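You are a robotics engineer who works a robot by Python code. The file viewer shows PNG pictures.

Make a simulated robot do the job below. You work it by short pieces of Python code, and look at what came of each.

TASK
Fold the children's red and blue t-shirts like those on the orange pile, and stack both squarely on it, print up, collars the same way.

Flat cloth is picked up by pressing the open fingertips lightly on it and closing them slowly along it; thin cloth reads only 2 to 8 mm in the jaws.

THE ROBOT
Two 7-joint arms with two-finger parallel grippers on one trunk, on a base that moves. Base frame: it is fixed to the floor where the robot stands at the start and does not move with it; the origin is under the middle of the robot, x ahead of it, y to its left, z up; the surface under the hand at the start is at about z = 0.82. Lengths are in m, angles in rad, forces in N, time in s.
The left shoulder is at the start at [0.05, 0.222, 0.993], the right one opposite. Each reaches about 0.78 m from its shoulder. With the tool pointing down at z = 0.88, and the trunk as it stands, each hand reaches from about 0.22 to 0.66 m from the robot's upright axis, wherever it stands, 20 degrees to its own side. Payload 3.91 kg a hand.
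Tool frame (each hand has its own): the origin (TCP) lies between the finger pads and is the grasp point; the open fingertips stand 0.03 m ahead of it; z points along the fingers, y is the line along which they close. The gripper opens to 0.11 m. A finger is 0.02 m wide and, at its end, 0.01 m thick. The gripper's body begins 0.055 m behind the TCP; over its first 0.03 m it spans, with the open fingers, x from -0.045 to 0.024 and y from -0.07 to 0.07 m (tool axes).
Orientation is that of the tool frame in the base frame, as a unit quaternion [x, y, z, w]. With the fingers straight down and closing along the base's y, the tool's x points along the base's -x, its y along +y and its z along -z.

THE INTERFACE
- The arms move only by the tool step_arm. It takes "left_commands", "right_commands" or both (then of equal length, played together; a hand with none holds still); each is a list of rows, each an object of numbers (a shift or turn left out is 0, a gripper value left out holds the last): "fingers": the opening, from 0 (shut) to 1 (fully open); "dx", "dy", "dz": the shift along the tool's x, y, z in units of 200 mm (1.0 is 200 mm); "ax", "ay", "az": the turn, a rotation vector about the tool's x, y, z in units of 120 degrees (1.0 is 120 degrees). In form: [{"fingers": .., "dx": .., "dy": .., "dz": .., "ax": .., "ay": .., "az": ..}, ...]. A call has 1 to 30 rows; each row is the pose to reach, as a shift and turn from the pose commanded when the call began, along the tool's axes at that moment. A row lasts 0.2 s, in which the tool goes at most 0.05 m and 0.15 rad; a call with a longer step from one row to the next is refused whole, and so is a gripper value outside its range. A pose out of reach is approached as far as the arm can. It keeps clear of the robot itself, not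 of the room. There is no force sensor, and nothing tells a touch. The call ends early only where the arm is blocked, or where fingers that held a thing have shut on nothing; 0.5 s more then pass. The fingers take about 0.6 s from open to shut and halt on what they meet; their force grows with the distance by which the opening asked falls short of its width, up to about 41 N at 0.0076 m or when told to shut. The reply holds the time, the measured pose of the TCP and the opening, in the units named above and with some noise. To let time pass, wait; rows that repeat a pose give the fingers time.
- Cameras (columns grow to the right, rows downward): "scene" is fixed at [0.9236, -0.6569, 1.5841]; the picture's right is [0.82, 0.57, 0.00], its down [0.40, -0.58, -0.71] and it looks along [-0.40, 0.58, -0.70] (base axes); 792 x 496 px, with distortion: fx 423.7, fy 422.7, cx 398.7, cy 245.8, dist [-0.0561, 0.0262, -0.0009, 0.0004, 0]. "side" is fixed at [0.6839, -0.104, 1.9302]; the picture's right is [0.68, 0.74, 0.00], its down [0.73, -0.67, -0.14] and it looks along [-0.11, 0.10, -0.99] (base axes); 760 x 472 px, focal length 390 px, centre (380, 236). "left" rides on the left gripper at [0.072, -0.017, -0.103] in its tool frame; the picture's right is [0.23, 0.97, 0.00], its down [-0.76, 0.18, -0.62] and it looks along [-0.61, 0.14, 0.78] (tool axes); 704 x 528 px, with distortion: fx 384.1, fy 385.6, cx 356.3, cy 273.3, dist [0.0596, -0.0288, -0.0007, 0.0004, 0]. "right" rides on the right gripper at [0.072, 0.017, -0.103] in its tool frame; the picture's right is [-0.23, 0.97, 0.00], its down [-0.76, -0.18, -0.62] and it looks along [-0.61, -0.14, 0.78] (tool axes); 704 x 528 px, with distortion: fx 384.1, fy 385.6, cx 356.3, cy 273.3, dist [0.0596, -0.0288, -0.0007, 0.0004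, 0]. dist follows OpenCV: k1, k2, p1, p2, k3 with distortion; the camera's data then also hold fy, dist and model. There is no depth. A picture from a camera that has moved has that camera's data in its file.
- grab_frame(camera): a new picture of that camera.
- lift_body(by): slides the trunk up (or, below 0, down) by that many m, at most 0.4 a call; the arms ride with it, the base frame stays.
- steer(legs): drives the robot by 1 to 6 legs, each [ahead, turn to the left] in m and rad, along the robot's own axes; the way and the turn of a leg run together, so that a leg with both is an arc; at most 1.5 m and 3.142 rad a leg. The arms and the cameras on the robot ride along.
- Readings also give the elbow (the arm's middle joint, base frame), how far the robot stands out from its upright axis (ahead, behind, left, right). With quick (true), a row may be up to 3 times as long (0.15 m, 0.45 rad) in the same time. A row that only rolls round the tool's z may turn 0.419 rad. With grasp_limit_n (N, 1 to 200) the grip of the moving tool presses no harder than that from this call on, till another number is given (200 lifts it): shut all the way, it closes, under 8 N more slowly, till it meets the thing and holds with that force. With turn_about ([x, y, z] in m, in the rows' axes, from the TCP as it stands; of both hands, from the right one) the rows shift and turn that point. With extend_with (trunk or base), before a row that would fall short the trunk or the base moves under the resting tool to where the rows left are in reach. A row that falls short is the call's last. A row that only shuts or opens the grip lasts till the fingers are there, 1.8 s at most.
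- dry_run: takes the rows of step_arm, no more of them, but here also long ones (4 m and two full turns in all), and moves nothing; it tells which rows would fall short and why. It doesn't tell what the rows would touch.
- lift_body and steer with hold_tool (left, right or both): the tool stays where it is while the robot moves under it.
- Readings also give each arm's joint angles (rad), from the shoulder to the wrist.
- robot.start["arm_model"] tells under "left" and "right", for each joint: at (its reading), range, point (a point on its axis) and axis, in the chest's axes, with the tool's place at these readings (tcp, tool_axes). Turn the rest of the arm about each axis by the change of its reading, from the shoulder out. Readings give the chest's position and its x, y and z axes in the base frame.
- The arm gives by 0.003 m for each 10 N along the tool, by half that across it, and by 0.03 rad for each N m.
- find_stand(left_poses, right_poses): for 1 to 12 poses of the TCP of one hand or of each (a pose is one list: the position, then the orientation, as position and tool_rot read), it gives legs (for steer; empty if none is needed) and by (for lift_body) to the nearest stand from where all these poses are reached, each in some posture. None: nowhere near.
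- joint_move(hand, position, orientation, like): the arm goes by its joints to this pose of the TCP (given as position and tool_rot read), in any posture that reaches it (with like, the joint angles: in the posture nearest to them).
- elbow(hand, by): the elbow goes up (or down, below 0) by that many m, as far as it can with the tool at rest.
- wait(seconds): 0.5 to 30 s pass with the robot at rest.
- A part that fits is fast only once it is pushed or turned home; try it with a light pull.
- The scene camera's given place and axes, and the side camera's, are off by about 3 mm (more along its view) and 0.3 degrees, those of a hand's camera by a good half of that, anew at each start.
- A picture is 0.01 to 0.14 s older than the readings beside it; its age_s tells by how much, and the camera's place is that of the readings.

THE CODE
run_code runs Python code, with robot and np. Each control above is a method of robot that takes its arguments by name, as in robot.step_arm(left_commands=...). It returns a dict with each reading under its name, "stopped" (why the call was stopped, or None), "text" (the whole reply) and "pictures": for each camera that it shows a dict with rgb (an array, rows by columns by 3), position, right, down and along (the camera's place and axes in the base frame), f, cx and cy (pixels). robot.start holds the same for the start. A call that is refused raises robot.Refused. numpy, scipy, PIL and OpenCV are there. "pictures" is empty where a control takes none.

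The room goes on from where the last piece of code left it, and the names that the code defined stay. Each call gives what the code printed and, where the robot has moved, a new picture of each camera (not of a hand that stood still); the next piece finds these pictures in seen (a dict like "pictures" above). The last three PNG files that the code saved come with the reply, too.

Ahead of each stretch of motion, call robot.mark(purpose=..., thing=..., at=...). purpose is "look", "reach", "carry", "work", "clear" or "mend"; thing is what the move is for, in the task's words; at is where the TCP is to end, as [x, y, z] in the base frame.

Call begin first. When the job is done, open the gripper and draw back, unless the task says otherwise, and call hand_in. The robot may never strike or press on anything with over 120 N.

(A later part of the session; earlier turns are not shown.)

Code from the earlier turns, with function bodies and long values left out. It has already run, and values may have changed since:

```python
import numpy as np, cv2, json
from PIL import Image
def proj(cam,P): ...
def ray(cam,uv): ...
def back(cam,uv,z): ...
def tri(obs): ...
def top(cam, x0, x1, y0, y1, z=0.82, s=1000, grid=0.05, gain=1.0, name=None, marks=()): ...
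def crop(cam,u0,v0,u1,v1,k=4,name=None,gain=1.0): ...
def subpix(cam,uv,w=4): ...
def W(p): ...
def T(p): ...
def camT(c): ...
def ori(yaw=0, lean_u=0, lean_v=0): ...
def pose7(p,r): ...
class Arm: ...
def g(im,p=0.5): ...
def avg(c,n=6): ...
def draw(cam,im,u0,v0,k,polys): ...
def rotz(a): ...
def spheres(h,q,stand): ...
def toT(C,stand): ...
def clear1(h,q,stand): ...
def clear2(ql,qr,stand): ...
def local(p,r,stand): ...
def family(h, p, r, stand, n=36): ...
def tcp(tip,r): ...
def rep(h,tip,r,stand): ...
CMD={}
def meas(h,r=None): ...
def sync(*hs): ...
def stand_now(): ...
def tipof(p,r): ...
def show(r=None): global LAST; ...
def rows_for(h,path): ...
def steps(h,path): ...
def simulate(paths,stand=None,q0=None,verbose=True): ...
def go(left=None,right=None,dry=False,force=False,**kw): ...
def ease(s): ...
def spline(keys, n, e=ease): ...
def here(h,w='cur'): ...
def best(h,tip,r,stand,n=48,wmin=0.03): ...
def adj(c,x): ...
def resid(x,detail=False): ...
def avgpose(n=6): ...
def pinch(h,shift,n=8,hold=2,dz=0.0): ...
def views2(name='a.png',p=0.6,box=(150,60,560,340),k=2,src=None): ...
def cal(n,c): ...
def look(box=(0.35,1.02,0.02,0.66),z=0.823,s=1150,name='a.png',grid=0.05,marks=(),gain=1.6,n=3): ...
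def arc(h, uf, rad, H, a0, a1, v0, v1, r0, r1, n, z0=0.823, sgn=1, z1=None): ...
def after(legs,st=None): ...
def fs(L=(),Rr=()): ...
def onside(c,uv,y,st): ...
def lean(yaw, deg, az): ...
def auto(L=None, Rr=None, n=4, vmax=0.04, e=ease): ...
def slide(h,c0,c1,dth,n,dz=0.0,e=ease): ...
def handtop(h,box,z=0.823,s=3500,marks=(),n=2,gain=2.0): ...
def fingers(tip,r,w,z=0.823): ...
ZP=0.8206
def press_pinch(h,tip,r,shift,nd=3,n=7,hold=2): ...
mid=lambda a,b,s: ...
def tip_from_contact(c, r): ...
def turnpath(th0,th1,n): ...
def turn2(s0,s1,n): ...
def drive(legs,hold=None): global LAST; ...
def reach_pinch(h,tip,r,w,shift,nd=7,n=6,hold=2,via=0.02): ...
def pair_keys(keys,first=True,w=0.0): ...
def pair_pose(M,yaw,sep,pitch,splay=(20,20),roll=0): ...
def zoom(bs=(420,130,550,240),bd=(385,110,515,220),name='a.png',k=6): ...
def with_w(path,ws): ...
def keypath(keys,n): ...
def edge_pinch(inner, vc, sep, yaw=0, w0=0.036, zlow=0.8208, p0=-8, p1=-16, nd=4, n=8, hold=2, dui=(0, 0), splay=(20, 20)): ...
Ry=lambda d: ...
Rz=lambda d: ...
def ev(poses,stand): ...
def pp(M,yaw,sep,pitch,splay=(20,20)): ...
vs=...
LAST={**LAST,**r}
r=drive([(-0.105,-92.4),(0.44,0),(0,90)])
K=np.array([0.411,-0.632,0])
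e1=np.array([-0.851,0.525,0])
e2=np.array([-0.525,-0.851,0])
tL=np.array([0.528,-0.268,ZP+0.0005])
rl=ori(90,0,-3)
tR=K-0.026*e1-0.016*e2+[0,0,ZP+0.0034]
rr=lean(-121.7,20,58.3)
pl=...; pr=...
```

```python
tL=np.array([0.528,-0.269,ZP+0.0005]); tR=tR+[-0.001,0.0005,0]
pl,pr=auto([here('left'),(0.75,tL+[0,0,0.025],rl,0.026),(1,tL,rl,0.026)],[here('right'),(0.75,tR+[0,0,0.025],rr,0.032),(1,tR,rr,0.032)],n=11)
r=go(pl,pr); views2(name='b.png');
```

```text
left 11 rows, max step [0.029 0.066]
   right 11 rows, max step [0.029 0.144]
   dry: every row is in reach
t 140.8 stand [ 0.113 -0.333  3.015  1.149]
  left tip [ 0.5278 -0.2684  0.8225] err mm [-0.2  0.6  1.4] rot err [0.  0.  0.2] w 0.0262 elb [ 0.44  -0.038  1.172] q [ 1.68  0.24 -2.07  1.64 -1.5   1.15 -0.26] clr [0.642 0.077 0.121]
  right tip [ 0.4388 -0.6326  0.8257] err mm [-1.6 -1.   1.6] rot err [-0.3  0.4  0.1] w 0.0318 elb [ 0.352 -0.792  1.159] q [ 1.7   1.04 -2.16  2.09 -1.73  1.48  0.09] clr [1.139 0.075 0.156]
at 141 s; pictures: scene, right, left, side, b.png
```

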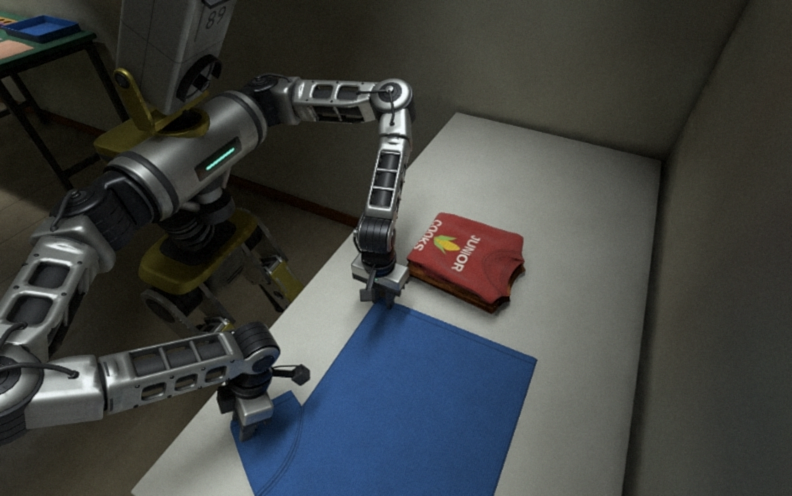

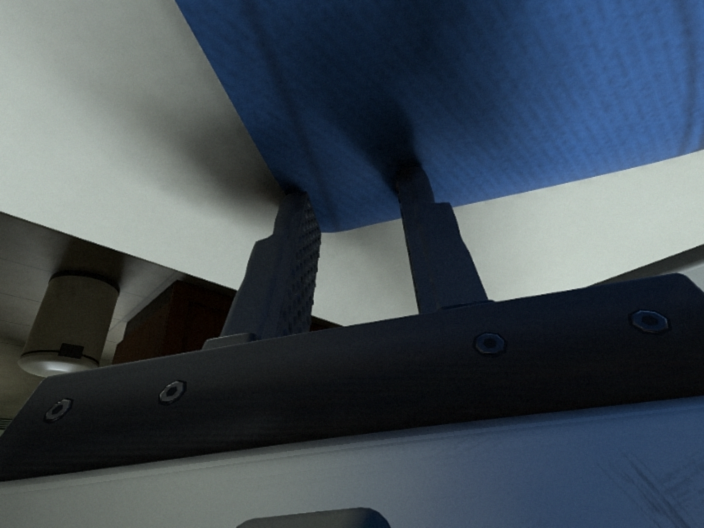

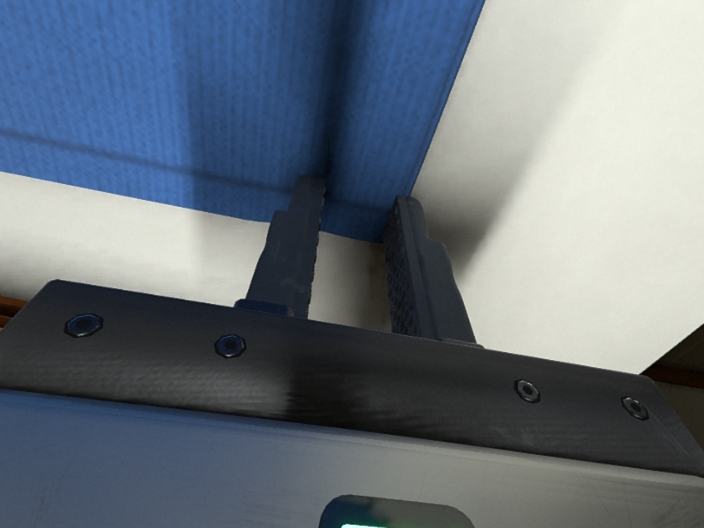

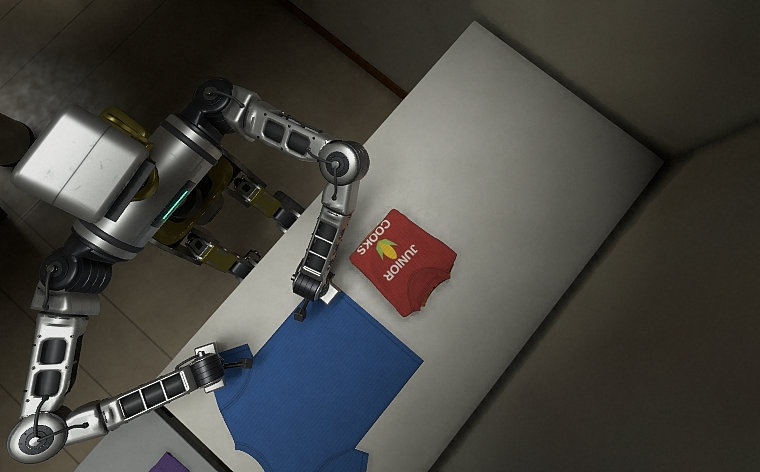

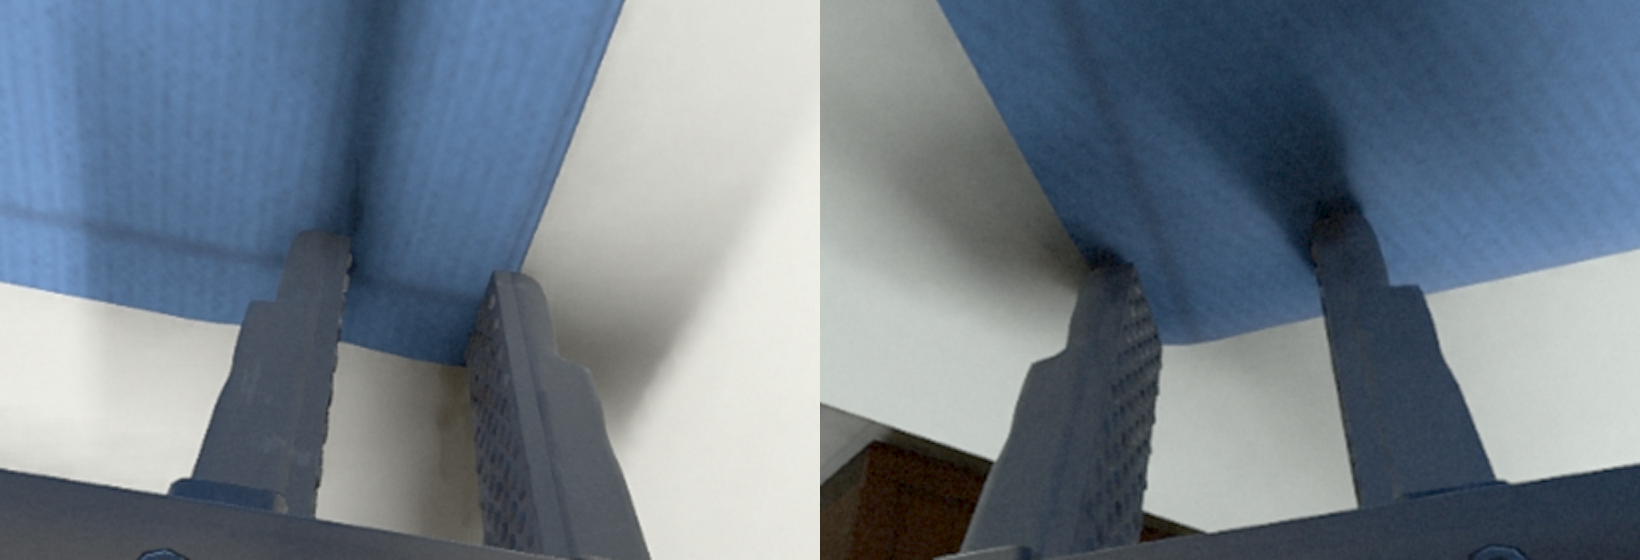

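```python
r=go(pinch('left',(0.0105,0,0),n=6),pinch('right',-e1*0.0135,n=6)); views2(name='b.png');
```

```text
left 8 rows, max step [0.002 0.   ]
   right 8 rows, max step [0.002 0.   ]
   dry: every row is in reach
t 142.4 stand [ 0.113 -0.333  3.015  1.149]
  left tip [ 0.5374 -0.2687  0.8227] err mm [-1.1  0.1  1.5] rot err [0.3 0.  0. ] w 0.0015 elb [ 0.441 -0.042  1.171] q [ 1.68  0.23 -2.06  1.6  -1.49  1.16 -0.3 ] clr [0.646 0.076 0.12 ]
  right tip [ 0.4505 -0.6395  0.8257] err mm [-1.3 -0.6  1.6] rot err [-0.4  0.5  0.1] w 0.0049 elb [ 0.352 -0.791  1.159] q [ 1.7   1.04 -2.15  2.05 -1.72  1.48  0.05] clr [1.139 0.075 0.156]
at 142 s; pictures: scene, right, left, side, b.png
```

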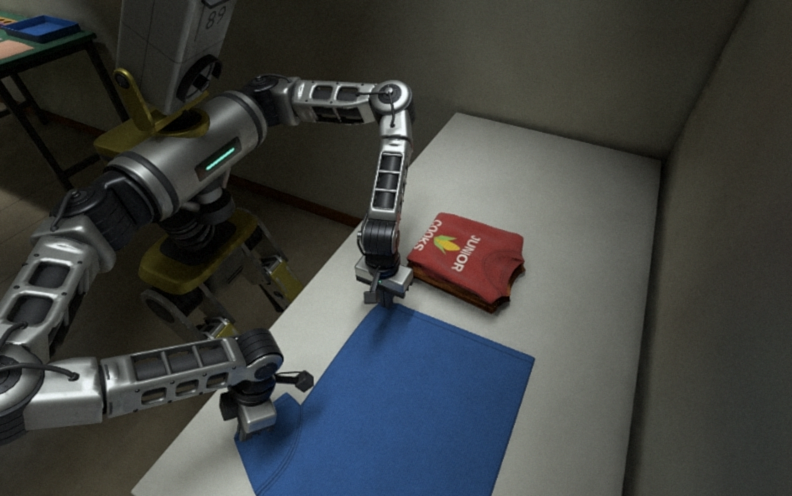

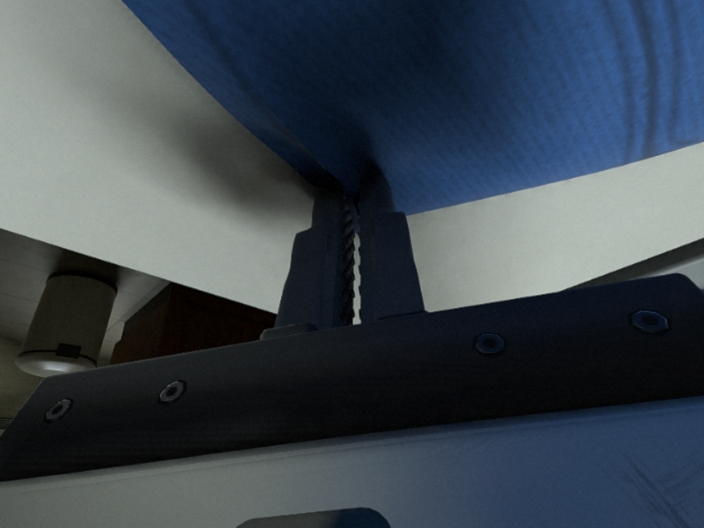

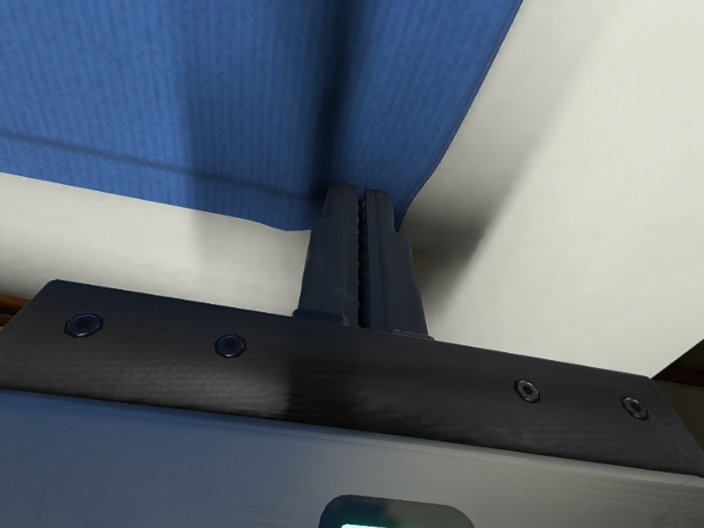

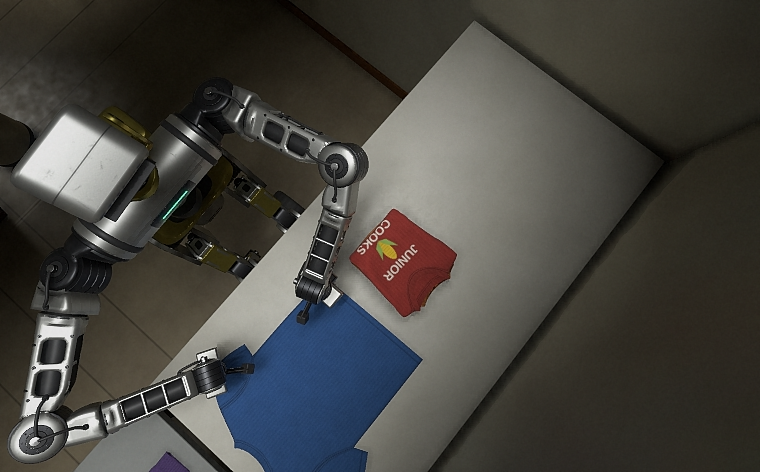

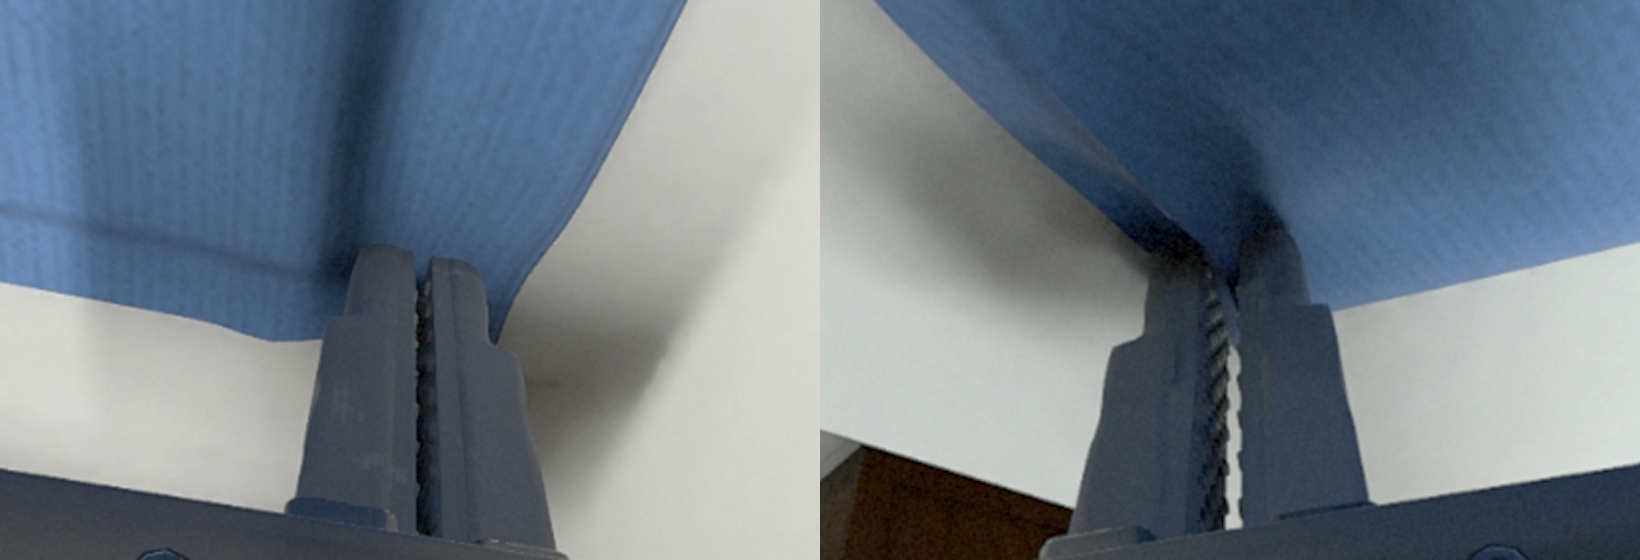

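```python
robot.mark(purpose='work',thing='blue t-shirt, draw it nearer and fold the near side in',at=W((0.65,-0.635,0.87)).tolist())
hl=here('left'); hr=here('right'); print(hl[1],hr[1])
rr0=lean(-121.7,24,58.3); rl0=ori(90,-4,-3)
pl=spline([hl,(0.3,hl[1]+[-0.010,0,0.010],rl,0.0),(1,hl[1]+[-0.066,0,0.016],rl0,0.0)],6)
pr=spline([hr,(0.3,hr[1]+[-0.010,0,0.010],rr,0.0),(1,hr[1]+[-0.066,0.002,0.018],rr0,0.0)],6)
simulate({'left':pl,'right':pr})
r=go(pl[:3],pr[:3]); rest=(pl[3:],pr[3:]); views2(name='b.png'); look(box=(0.33,1.0,-0.8,-0.15),s=1300);
```

```text
[ 0.5385 -0.269   0.8211] [ 0.4520145 -0.6386215  0.824    ]
   sim left {'-err': (-0.0, 5), 'margin': (0.468, 5, 3), 'wall': (0.633, 5), 'table': (0.08, 0), 'body': (0.121, 0)} [ 1.77  0.28 -2.1   1.94 -1.64  1.12  0.03]
   sim right {'-err': (-0.0, 5), 'margin': (0.229, 5, 4), 'wall': (1.139, 5), 'table': (0.079, 0), 'body': (0.156, 0)} [ 1.73  1.12 -2.19  2.28 -1.75  1.58  0.22]
   sim both {'arms': (0.123, 5)} 
   left 3 rows, max step [0.012 0.02 ]
   right 3 rows, max step [0.011 0.02 ]
   dry: every row is in reach
t 143.6 stand [ 0.113 -0.333  3.015  1.149]
  left tip [ 0.5166 -0.2677  0.834 ] err mm [-0.9  1.3  0.2] rot err [ 0.  -0.   0.1] w 0.0 elb [ 0.437 -0.032  1.183] q [ 1.72  0.26 -2.06  1.73 -1.52  1.15 -0.2 ] clr [0.636 0.088 0.122]
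  right tip [ 0.4295 -0.6397  0.8383] err mm [-1.3 -1.1  0.8] rot err [-0.2  0.4  0. ] w 0.0049 elb [ 0.342 -0.799  1.161] q [ 1.72  1.09 -2.15  2.14 -1.72  1.53  0.09] clr [1.139 0.087 0.157]
at 144 s; pictures: scene, right, left, side, b.png, a.png
```

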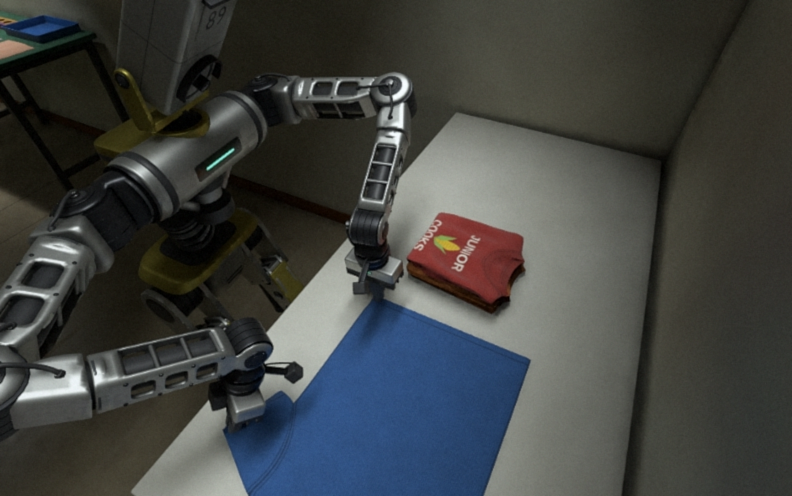

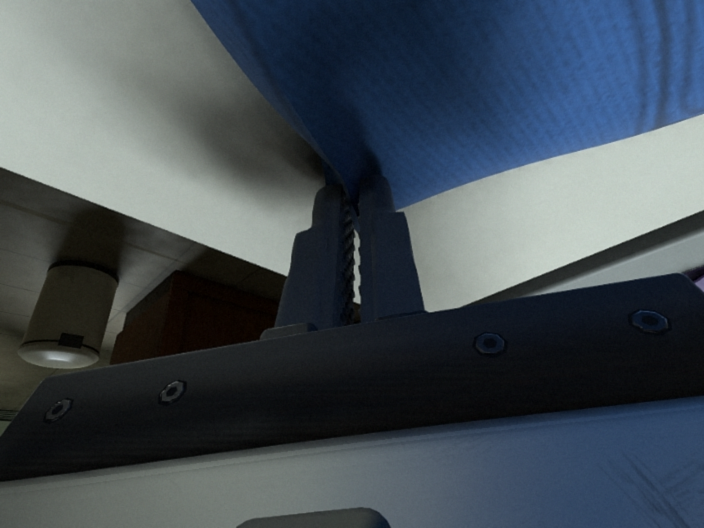

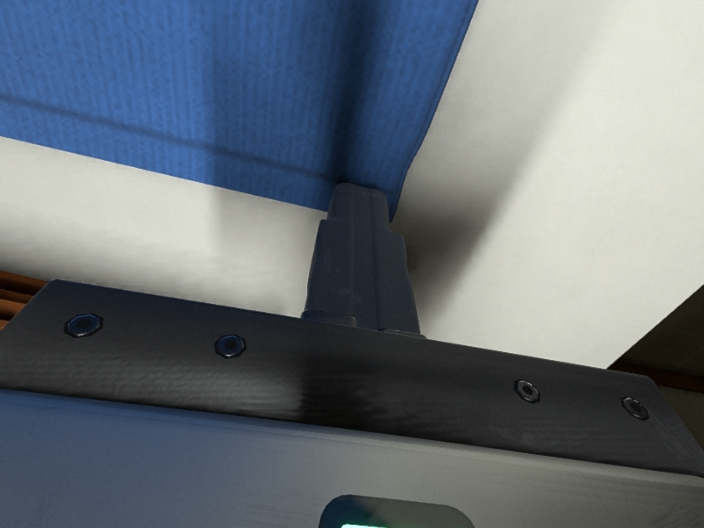

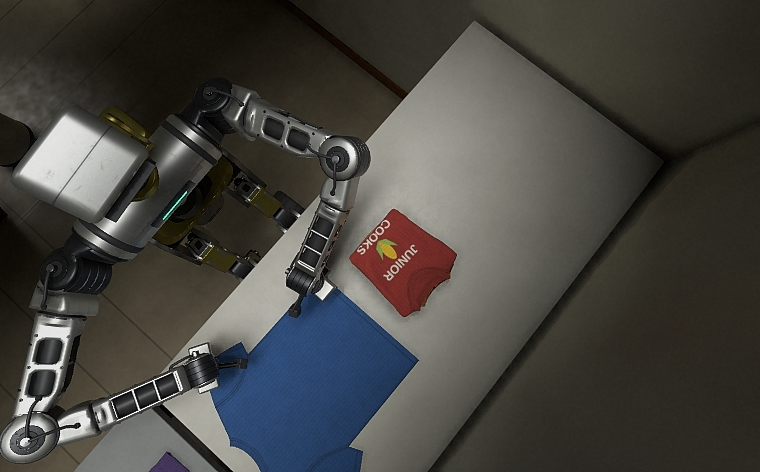

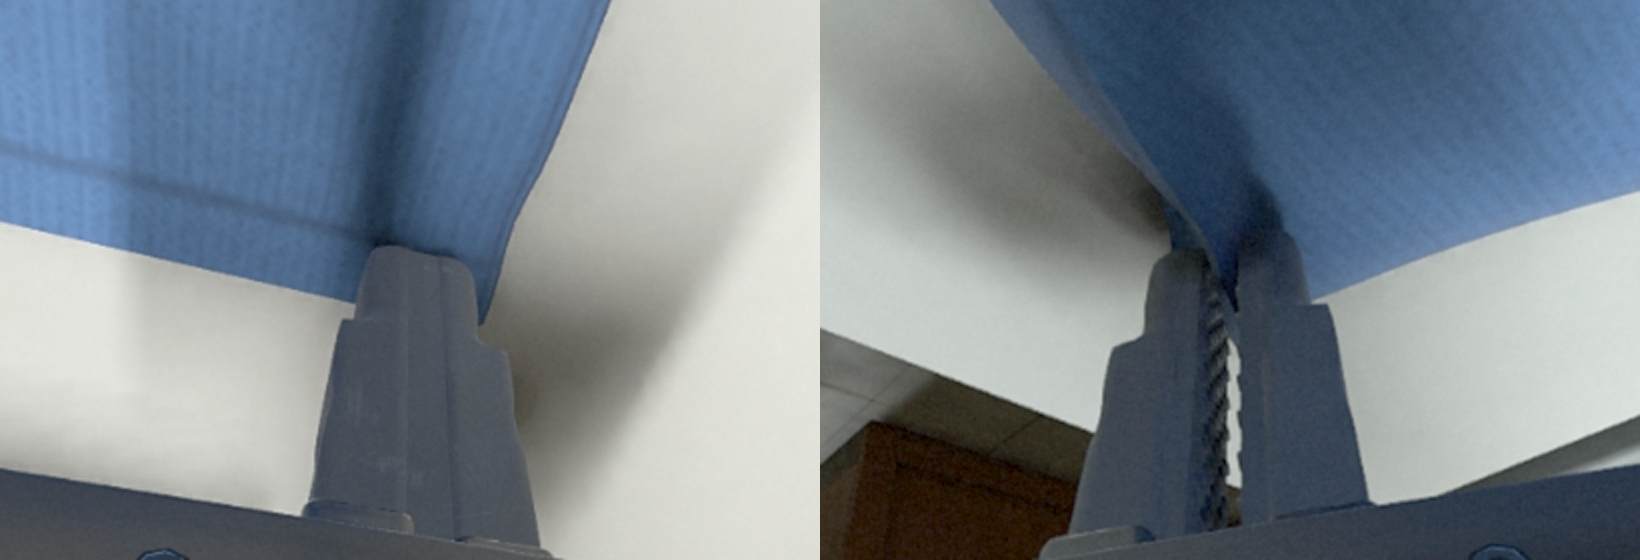

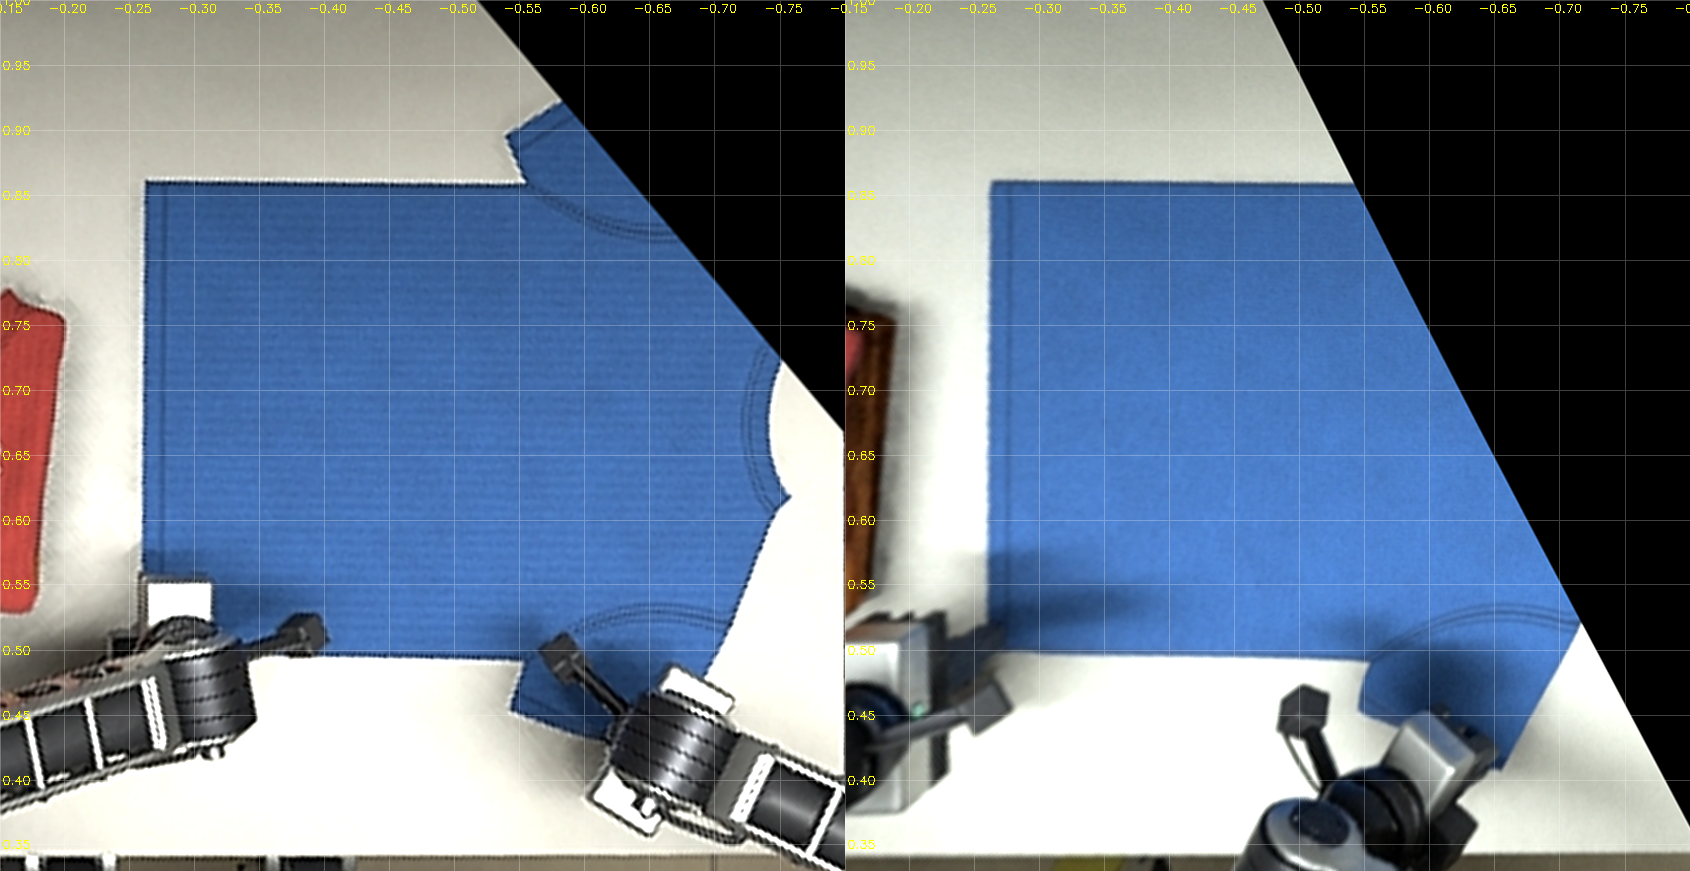

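```python
rl=ori(90,0,10); tL=np.array([0.524,-0.274,ZP+0.0014])
im=handtop('left',(0.46,0.60,-0.36,-0.22),s=5000,marks=fingers(tL,rl,0.034),gain=1.3,n=3)
a=cal('scene',avg('scene',5))
Image.fromarray(np.hstack([im,top(a,0.46,0.60,-0.36,-0.22,z=0.823,s=5000,grid=0.02,gain=1.6,marks=fingers(tL,rl,0.034))])).save('a.png')
```

```text
at 144 s; pictures: a.png
```

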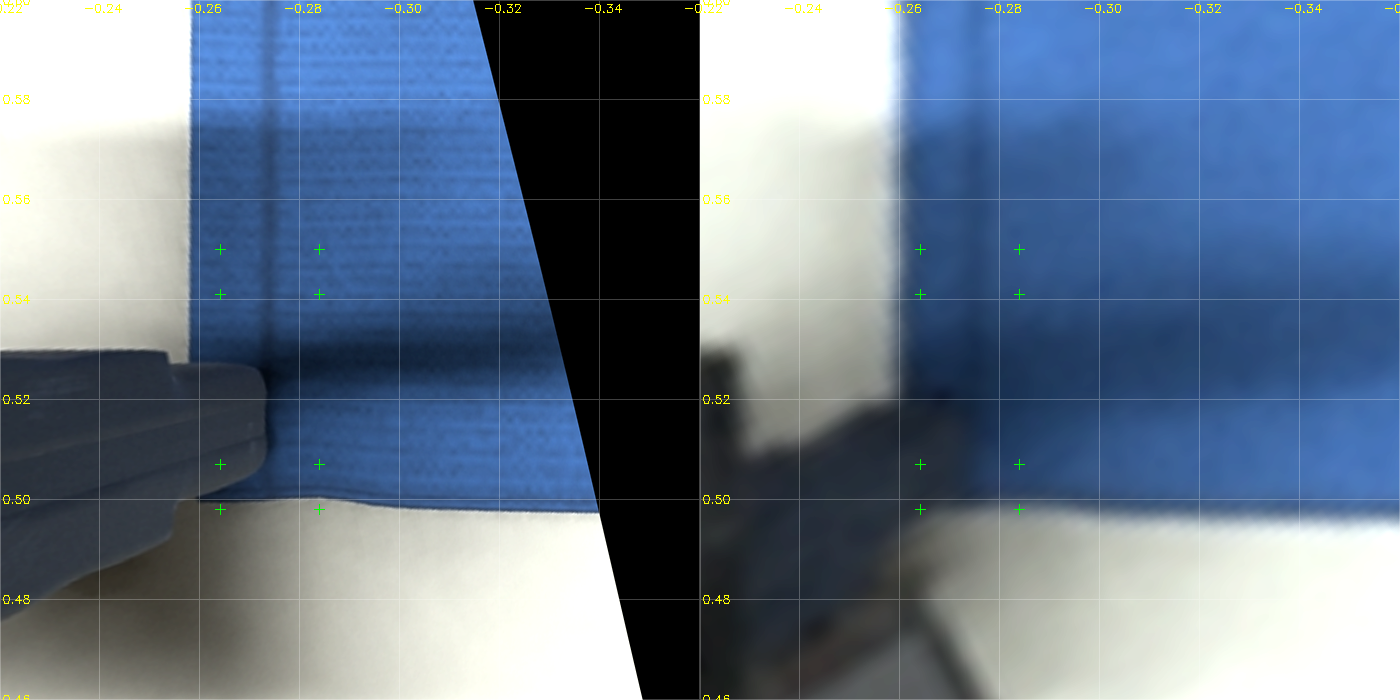

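```python
robot.mark(purpose='mend',thing='blue t-shirt, pinch the near hem corner again',at=W((0.54,-0.268,0.852)).tolist())
tL=np.array([0.525,-0.2725,ZP+0.0014]); hl=here('left')
pl=spline([hl,(0.6,tL+[-0.002,0,0.011],rl,0.036),(1,tL,rl,0.036)],5,e=lambda s:s); p=pl[-1][0]; pl.append(pl[-1])
for i in range(1,9): pl.append((p+np.array([0.0155,0,0])*i/8,rl,0.036*(1-i/8)))
pl+=[pl[-1]]*2
r=go(pl,None); views2(name='b.png');
```

```text
left 16 rows, max step [0.007 0.076]
   dry: every row is in reach
t 146.9 stand [ 0.113 -0.333  3.015  1.149]
  left tip [ 0.5398 -0.2723  0.824 ] err mm [-0.7  0.2  2. ] rot err [-0.  -0.1  0.3] w 0.0048 elb [0.427 0.005 1.155] q [ 1.62  0.4  -2.    1.67 -1.49  1.   -0.4 ] clr [0.598 0.075 0.129]
  right tip [ 0.4292 -0.6397  0.8383] err mm [-1.6 -1.1  0.8] rot err [-0.2  0.4  0. ] w 0.0049 elb [ 0.342 -0.799  1.161] q [ 1.72  1.09 -2.15  2.14 -1.72  1.53  0.09] clr [1.139 0.087 0.157]
at 147 s; pictures: scene, left, side, b.png
```

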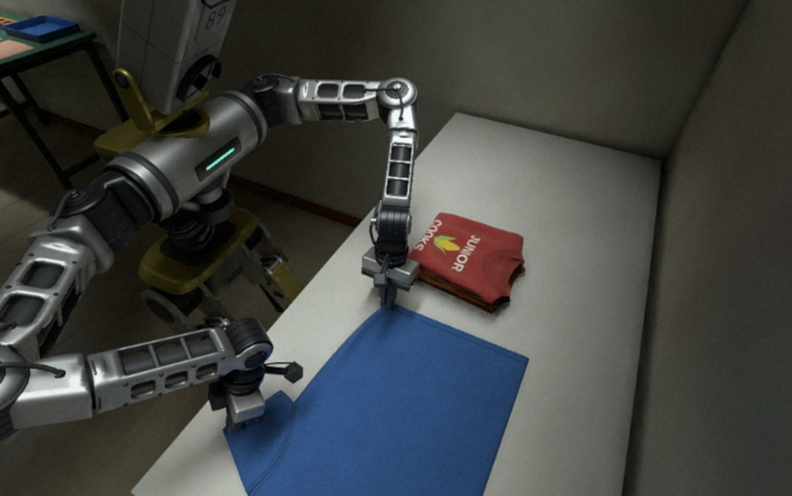

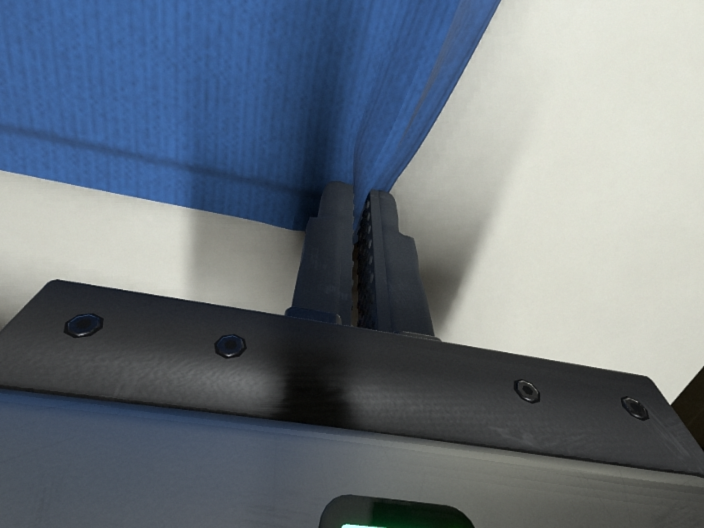

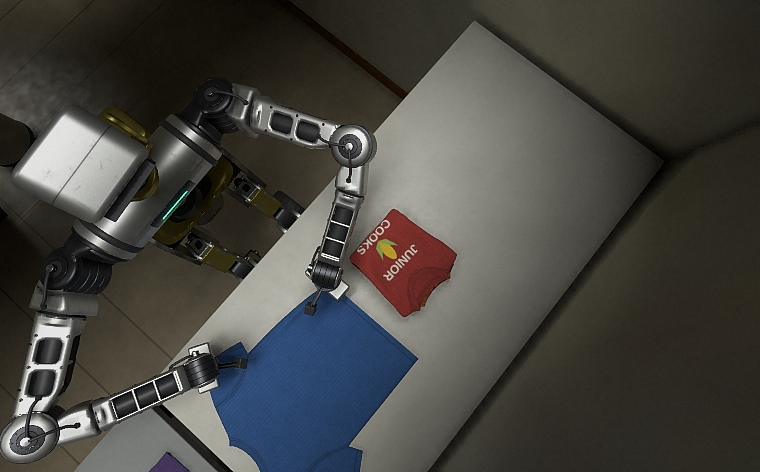

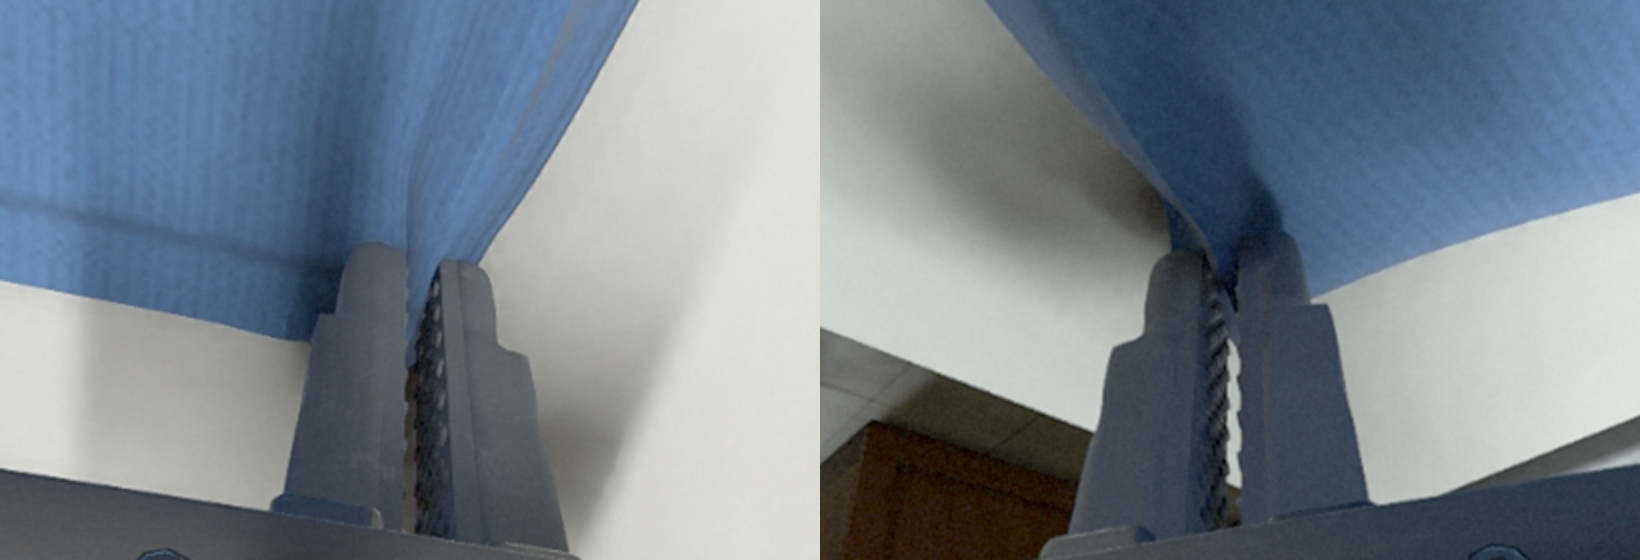

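```python
robot.mark(purpose='work',thing='blue t-shirt, draw it nearer and fold the near side in',at=W((0.66,-0.63,0.866)).tolist())
hl=here('left'); hr=here('right')
rl0=ori(90,-4,8); rl1=ori(90,35,3); rr0=lean(-121.7,26,58.3); rr1=Ry(22)*lean(-70,22,110)
rlm=mid(rl0,rl1,.45); rrm=mid(rr0,rr1,.45)
pl=spline([hl,(0.3,hl[1]+[-0.012,0,0.009],rl,0.0),(1,(0.477,-0.2725,0.836),rl0,0.0)],6)
pr=spline([hr,(0.3,hr[1]+[-0.008,0,0.001],rr,0.0),(1,(0.3755,-0.638,0.843),rr0,0.0)],6)
pl+=arc('left',0.513,0.034,0.033,22,85,-0.2725,-0.2725,rl0,rlm,8,z0=0.8245)
pr+=arc('right',0.515,0.134,0.118,10,85,-0.638,-0.638,rr0,rrm,8,z0=0.826)
pl2=arc('left',0.513,0.034,0.033,85,180,-0.2725,-0.2725,rlm,rl1,10,z0=0.8245,z1=0.836)
pr2=arc('right',0.515,0.134,0.118,85,180,-0.638,-0.638,rrm,rr1,10,z0=0.826,z1=0.839)
go(pl+pl2,pr+pr2,dry=True)
r=go(pl,pr); views2(box=(50,0,650,340),k=1.4,name='b.png'); look(box=(0.33,1.0,-0.8,-0.15),s=1300);
```

```text
left 24 rows, max step [0.015 0.048]
   right 24 rows, max step [0.026 0.068]
   dry: every row is in reach
   sim left {'-err': (-0.0, 23), 'margin': (0.302, 23, 6), 'wall': (0.589, 4), 'table': (0.045, 23), 'body': (0.107, 23)} [ 1.45  0.01 -1.92  0.74 -0.98  1.71 -0.94]
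   sim right {'-err': (-0.0, 23), 'margin': (0.207, 5, 4), 'wall': (1.139, 0), 'table': (0.07, 23), 'body': (0.135, 23)} [ 1.56  0.51 -2.01  0.97 -1.52  1.58 -1.48]
   sim both {'arms': (0.124, 22)} 
   left 14 rows, max step [0.015 0.048]
   right 14 rows, max step [0.026 0.068]
   dry: every row is in reach
t 150.6 stand [ 0.113 -0.333  3.015  1.149]
  left tip [ 0.5088 -0.2723  0.8581] err mm [-1.3  0.1  0.7] rot err [0.2 0.  0.4] w 0.0048 elb [ 0.432 -0.01   1.168] q [ 1.66  0.34 -1.96  1.58 -1.21  1.23 -0.5 ] clr [0.615 0.098 0.126]
  right tip [ 0.5027 -0.6386  0.944 ] err mm [-0.3 -0.5  0.3] rot err [-0.2  0.8  0.1] w 0.0048 elb [ 0.37  -0.771  1.204] q [ 1.91  0.93 -2.03  1.87 -1.46  1.8  -0.53] clr [1.139 0.183 0.152]
at 151 s; pictures: scene, right, left, side, b.png, a.png
```

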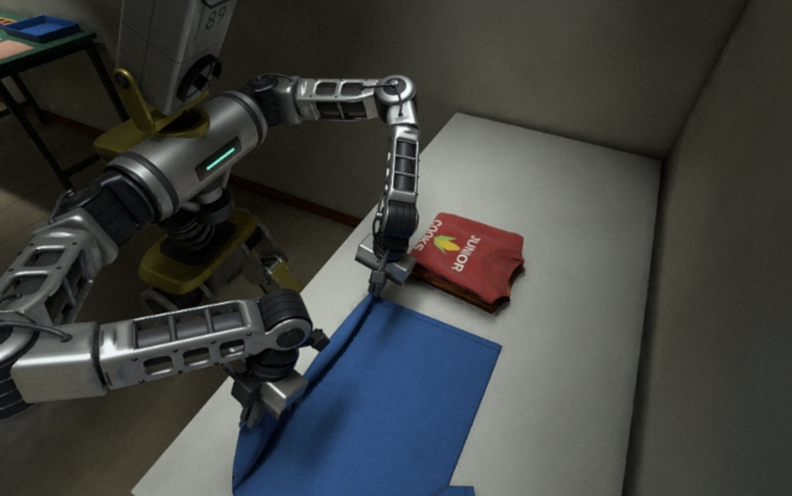

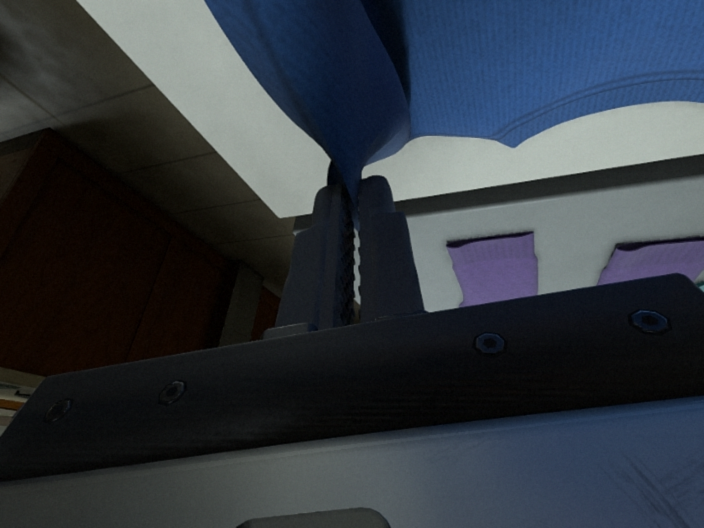

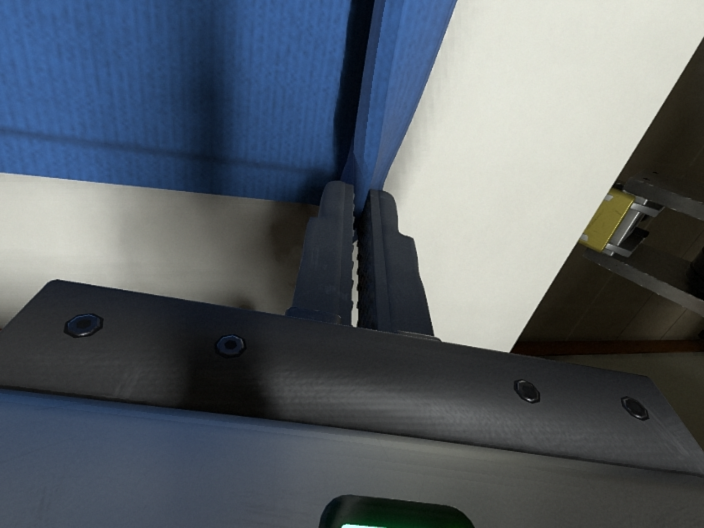

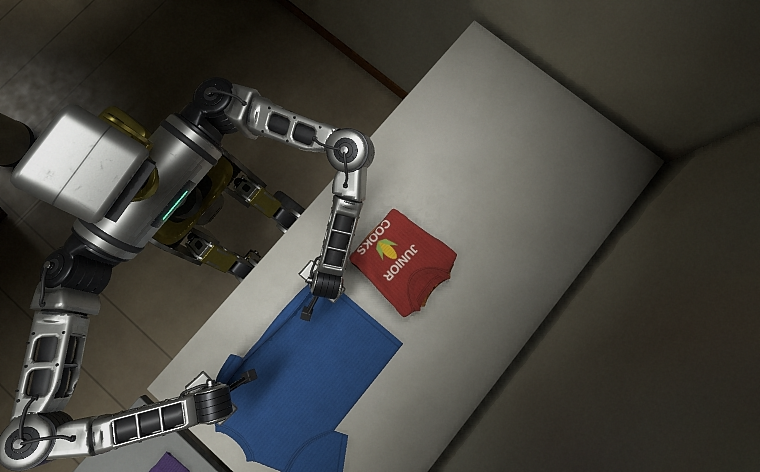

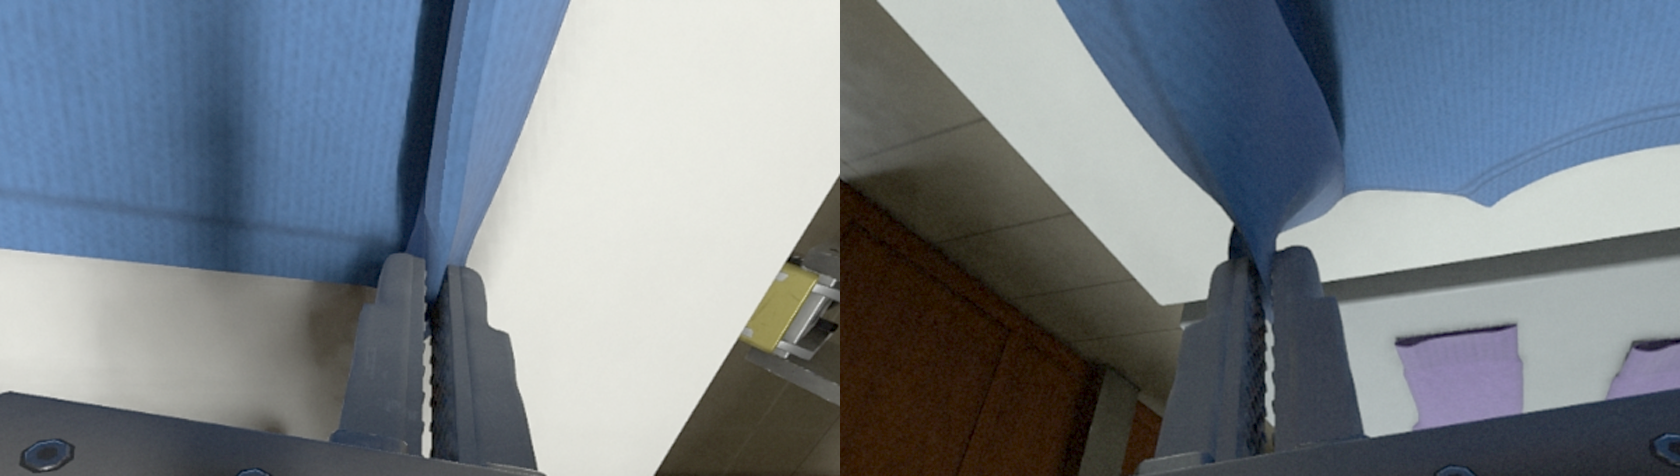

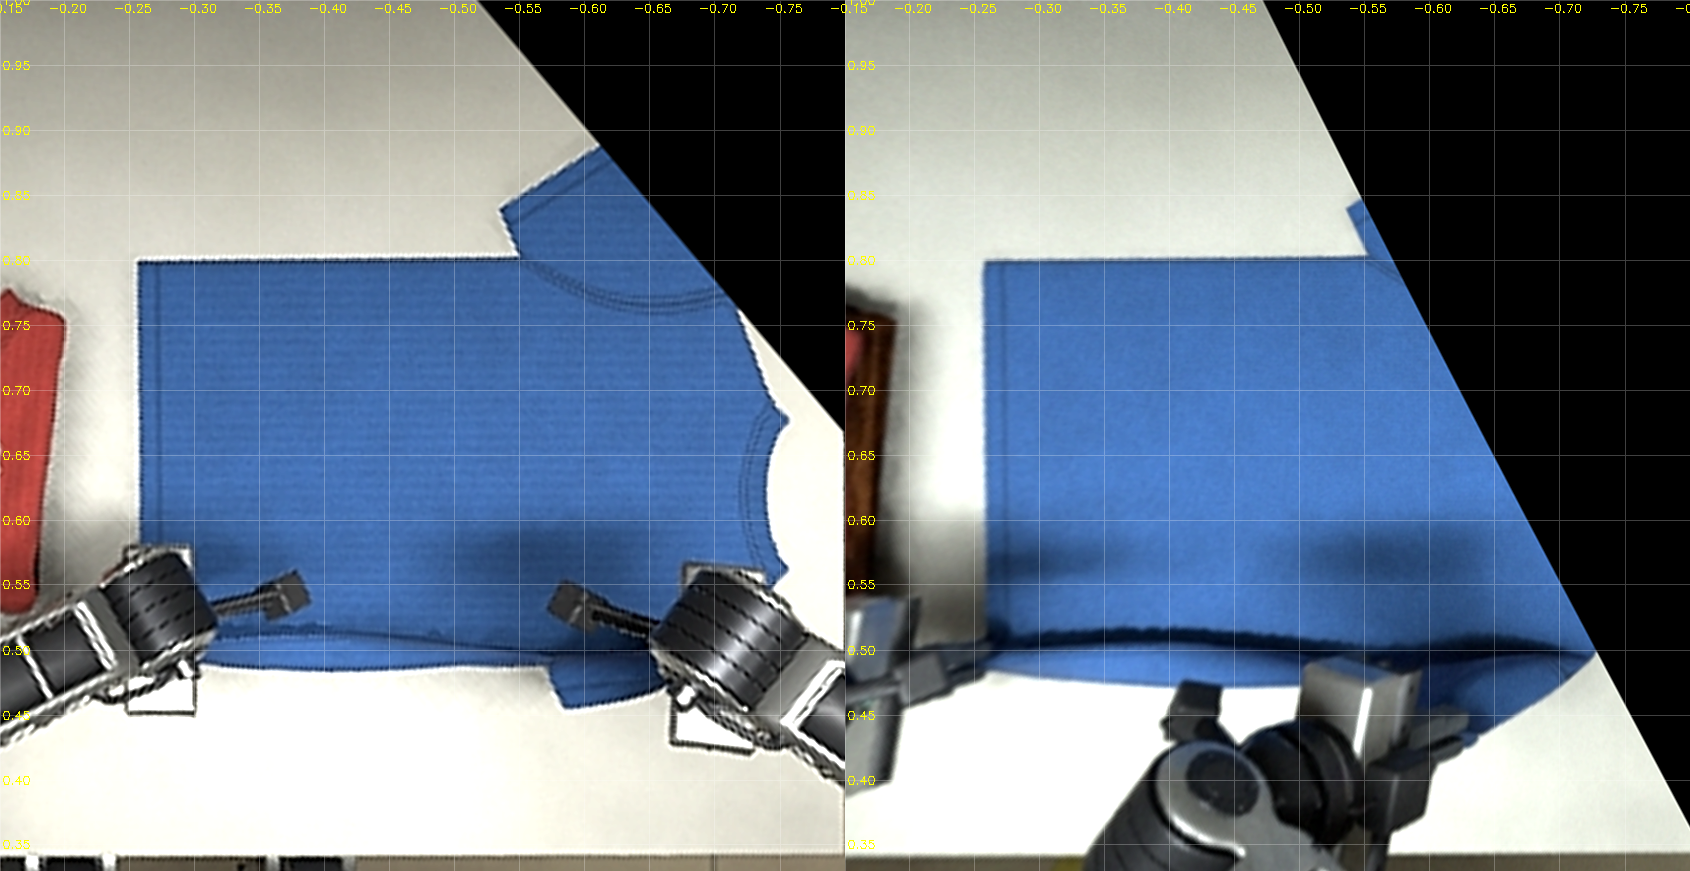

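```python
r=go(pl2,pr2); views2(box=(50,0,650,340),k=1.4,name='b.png'); look(box=(0.42,0.95,-0.8,-0.15),s=1400);
```

```text
left 10 rows, max step [0.008 0.047]
   right 10 rows, max step [0.026 0.066]
   dry: every row is in reach
t 153.3 stand [ 0.113 -0.333  3.015  1.149]
  left tip [ 0.5459 -0.2722  0.8363] err mm [-1.   0.3  0.3] rot err [ 0.1  0.3 -0.1] w 0.0046 elb [ 0.446 -0.107  1.105] q [ 1.44  0.02 -1.92  0.74 -0.98  1.71 -0.94] clr [0.695 0.045 0.107]
  right tip [ 0.647  -0.6387  0.8384] err mm [-1.7 -0.5 -0.7] rot err [-0.4  0.6  0. ] w 0.0031 elb [ 0.449 -0.667  1.135] q [ 1.55  0.51 -2.    0.97 -1.54  1.6  -1.48] clr [1.139 0.069 0.135]
at 153 s; pictures: scene, right, left, side, b.png, a.png
```

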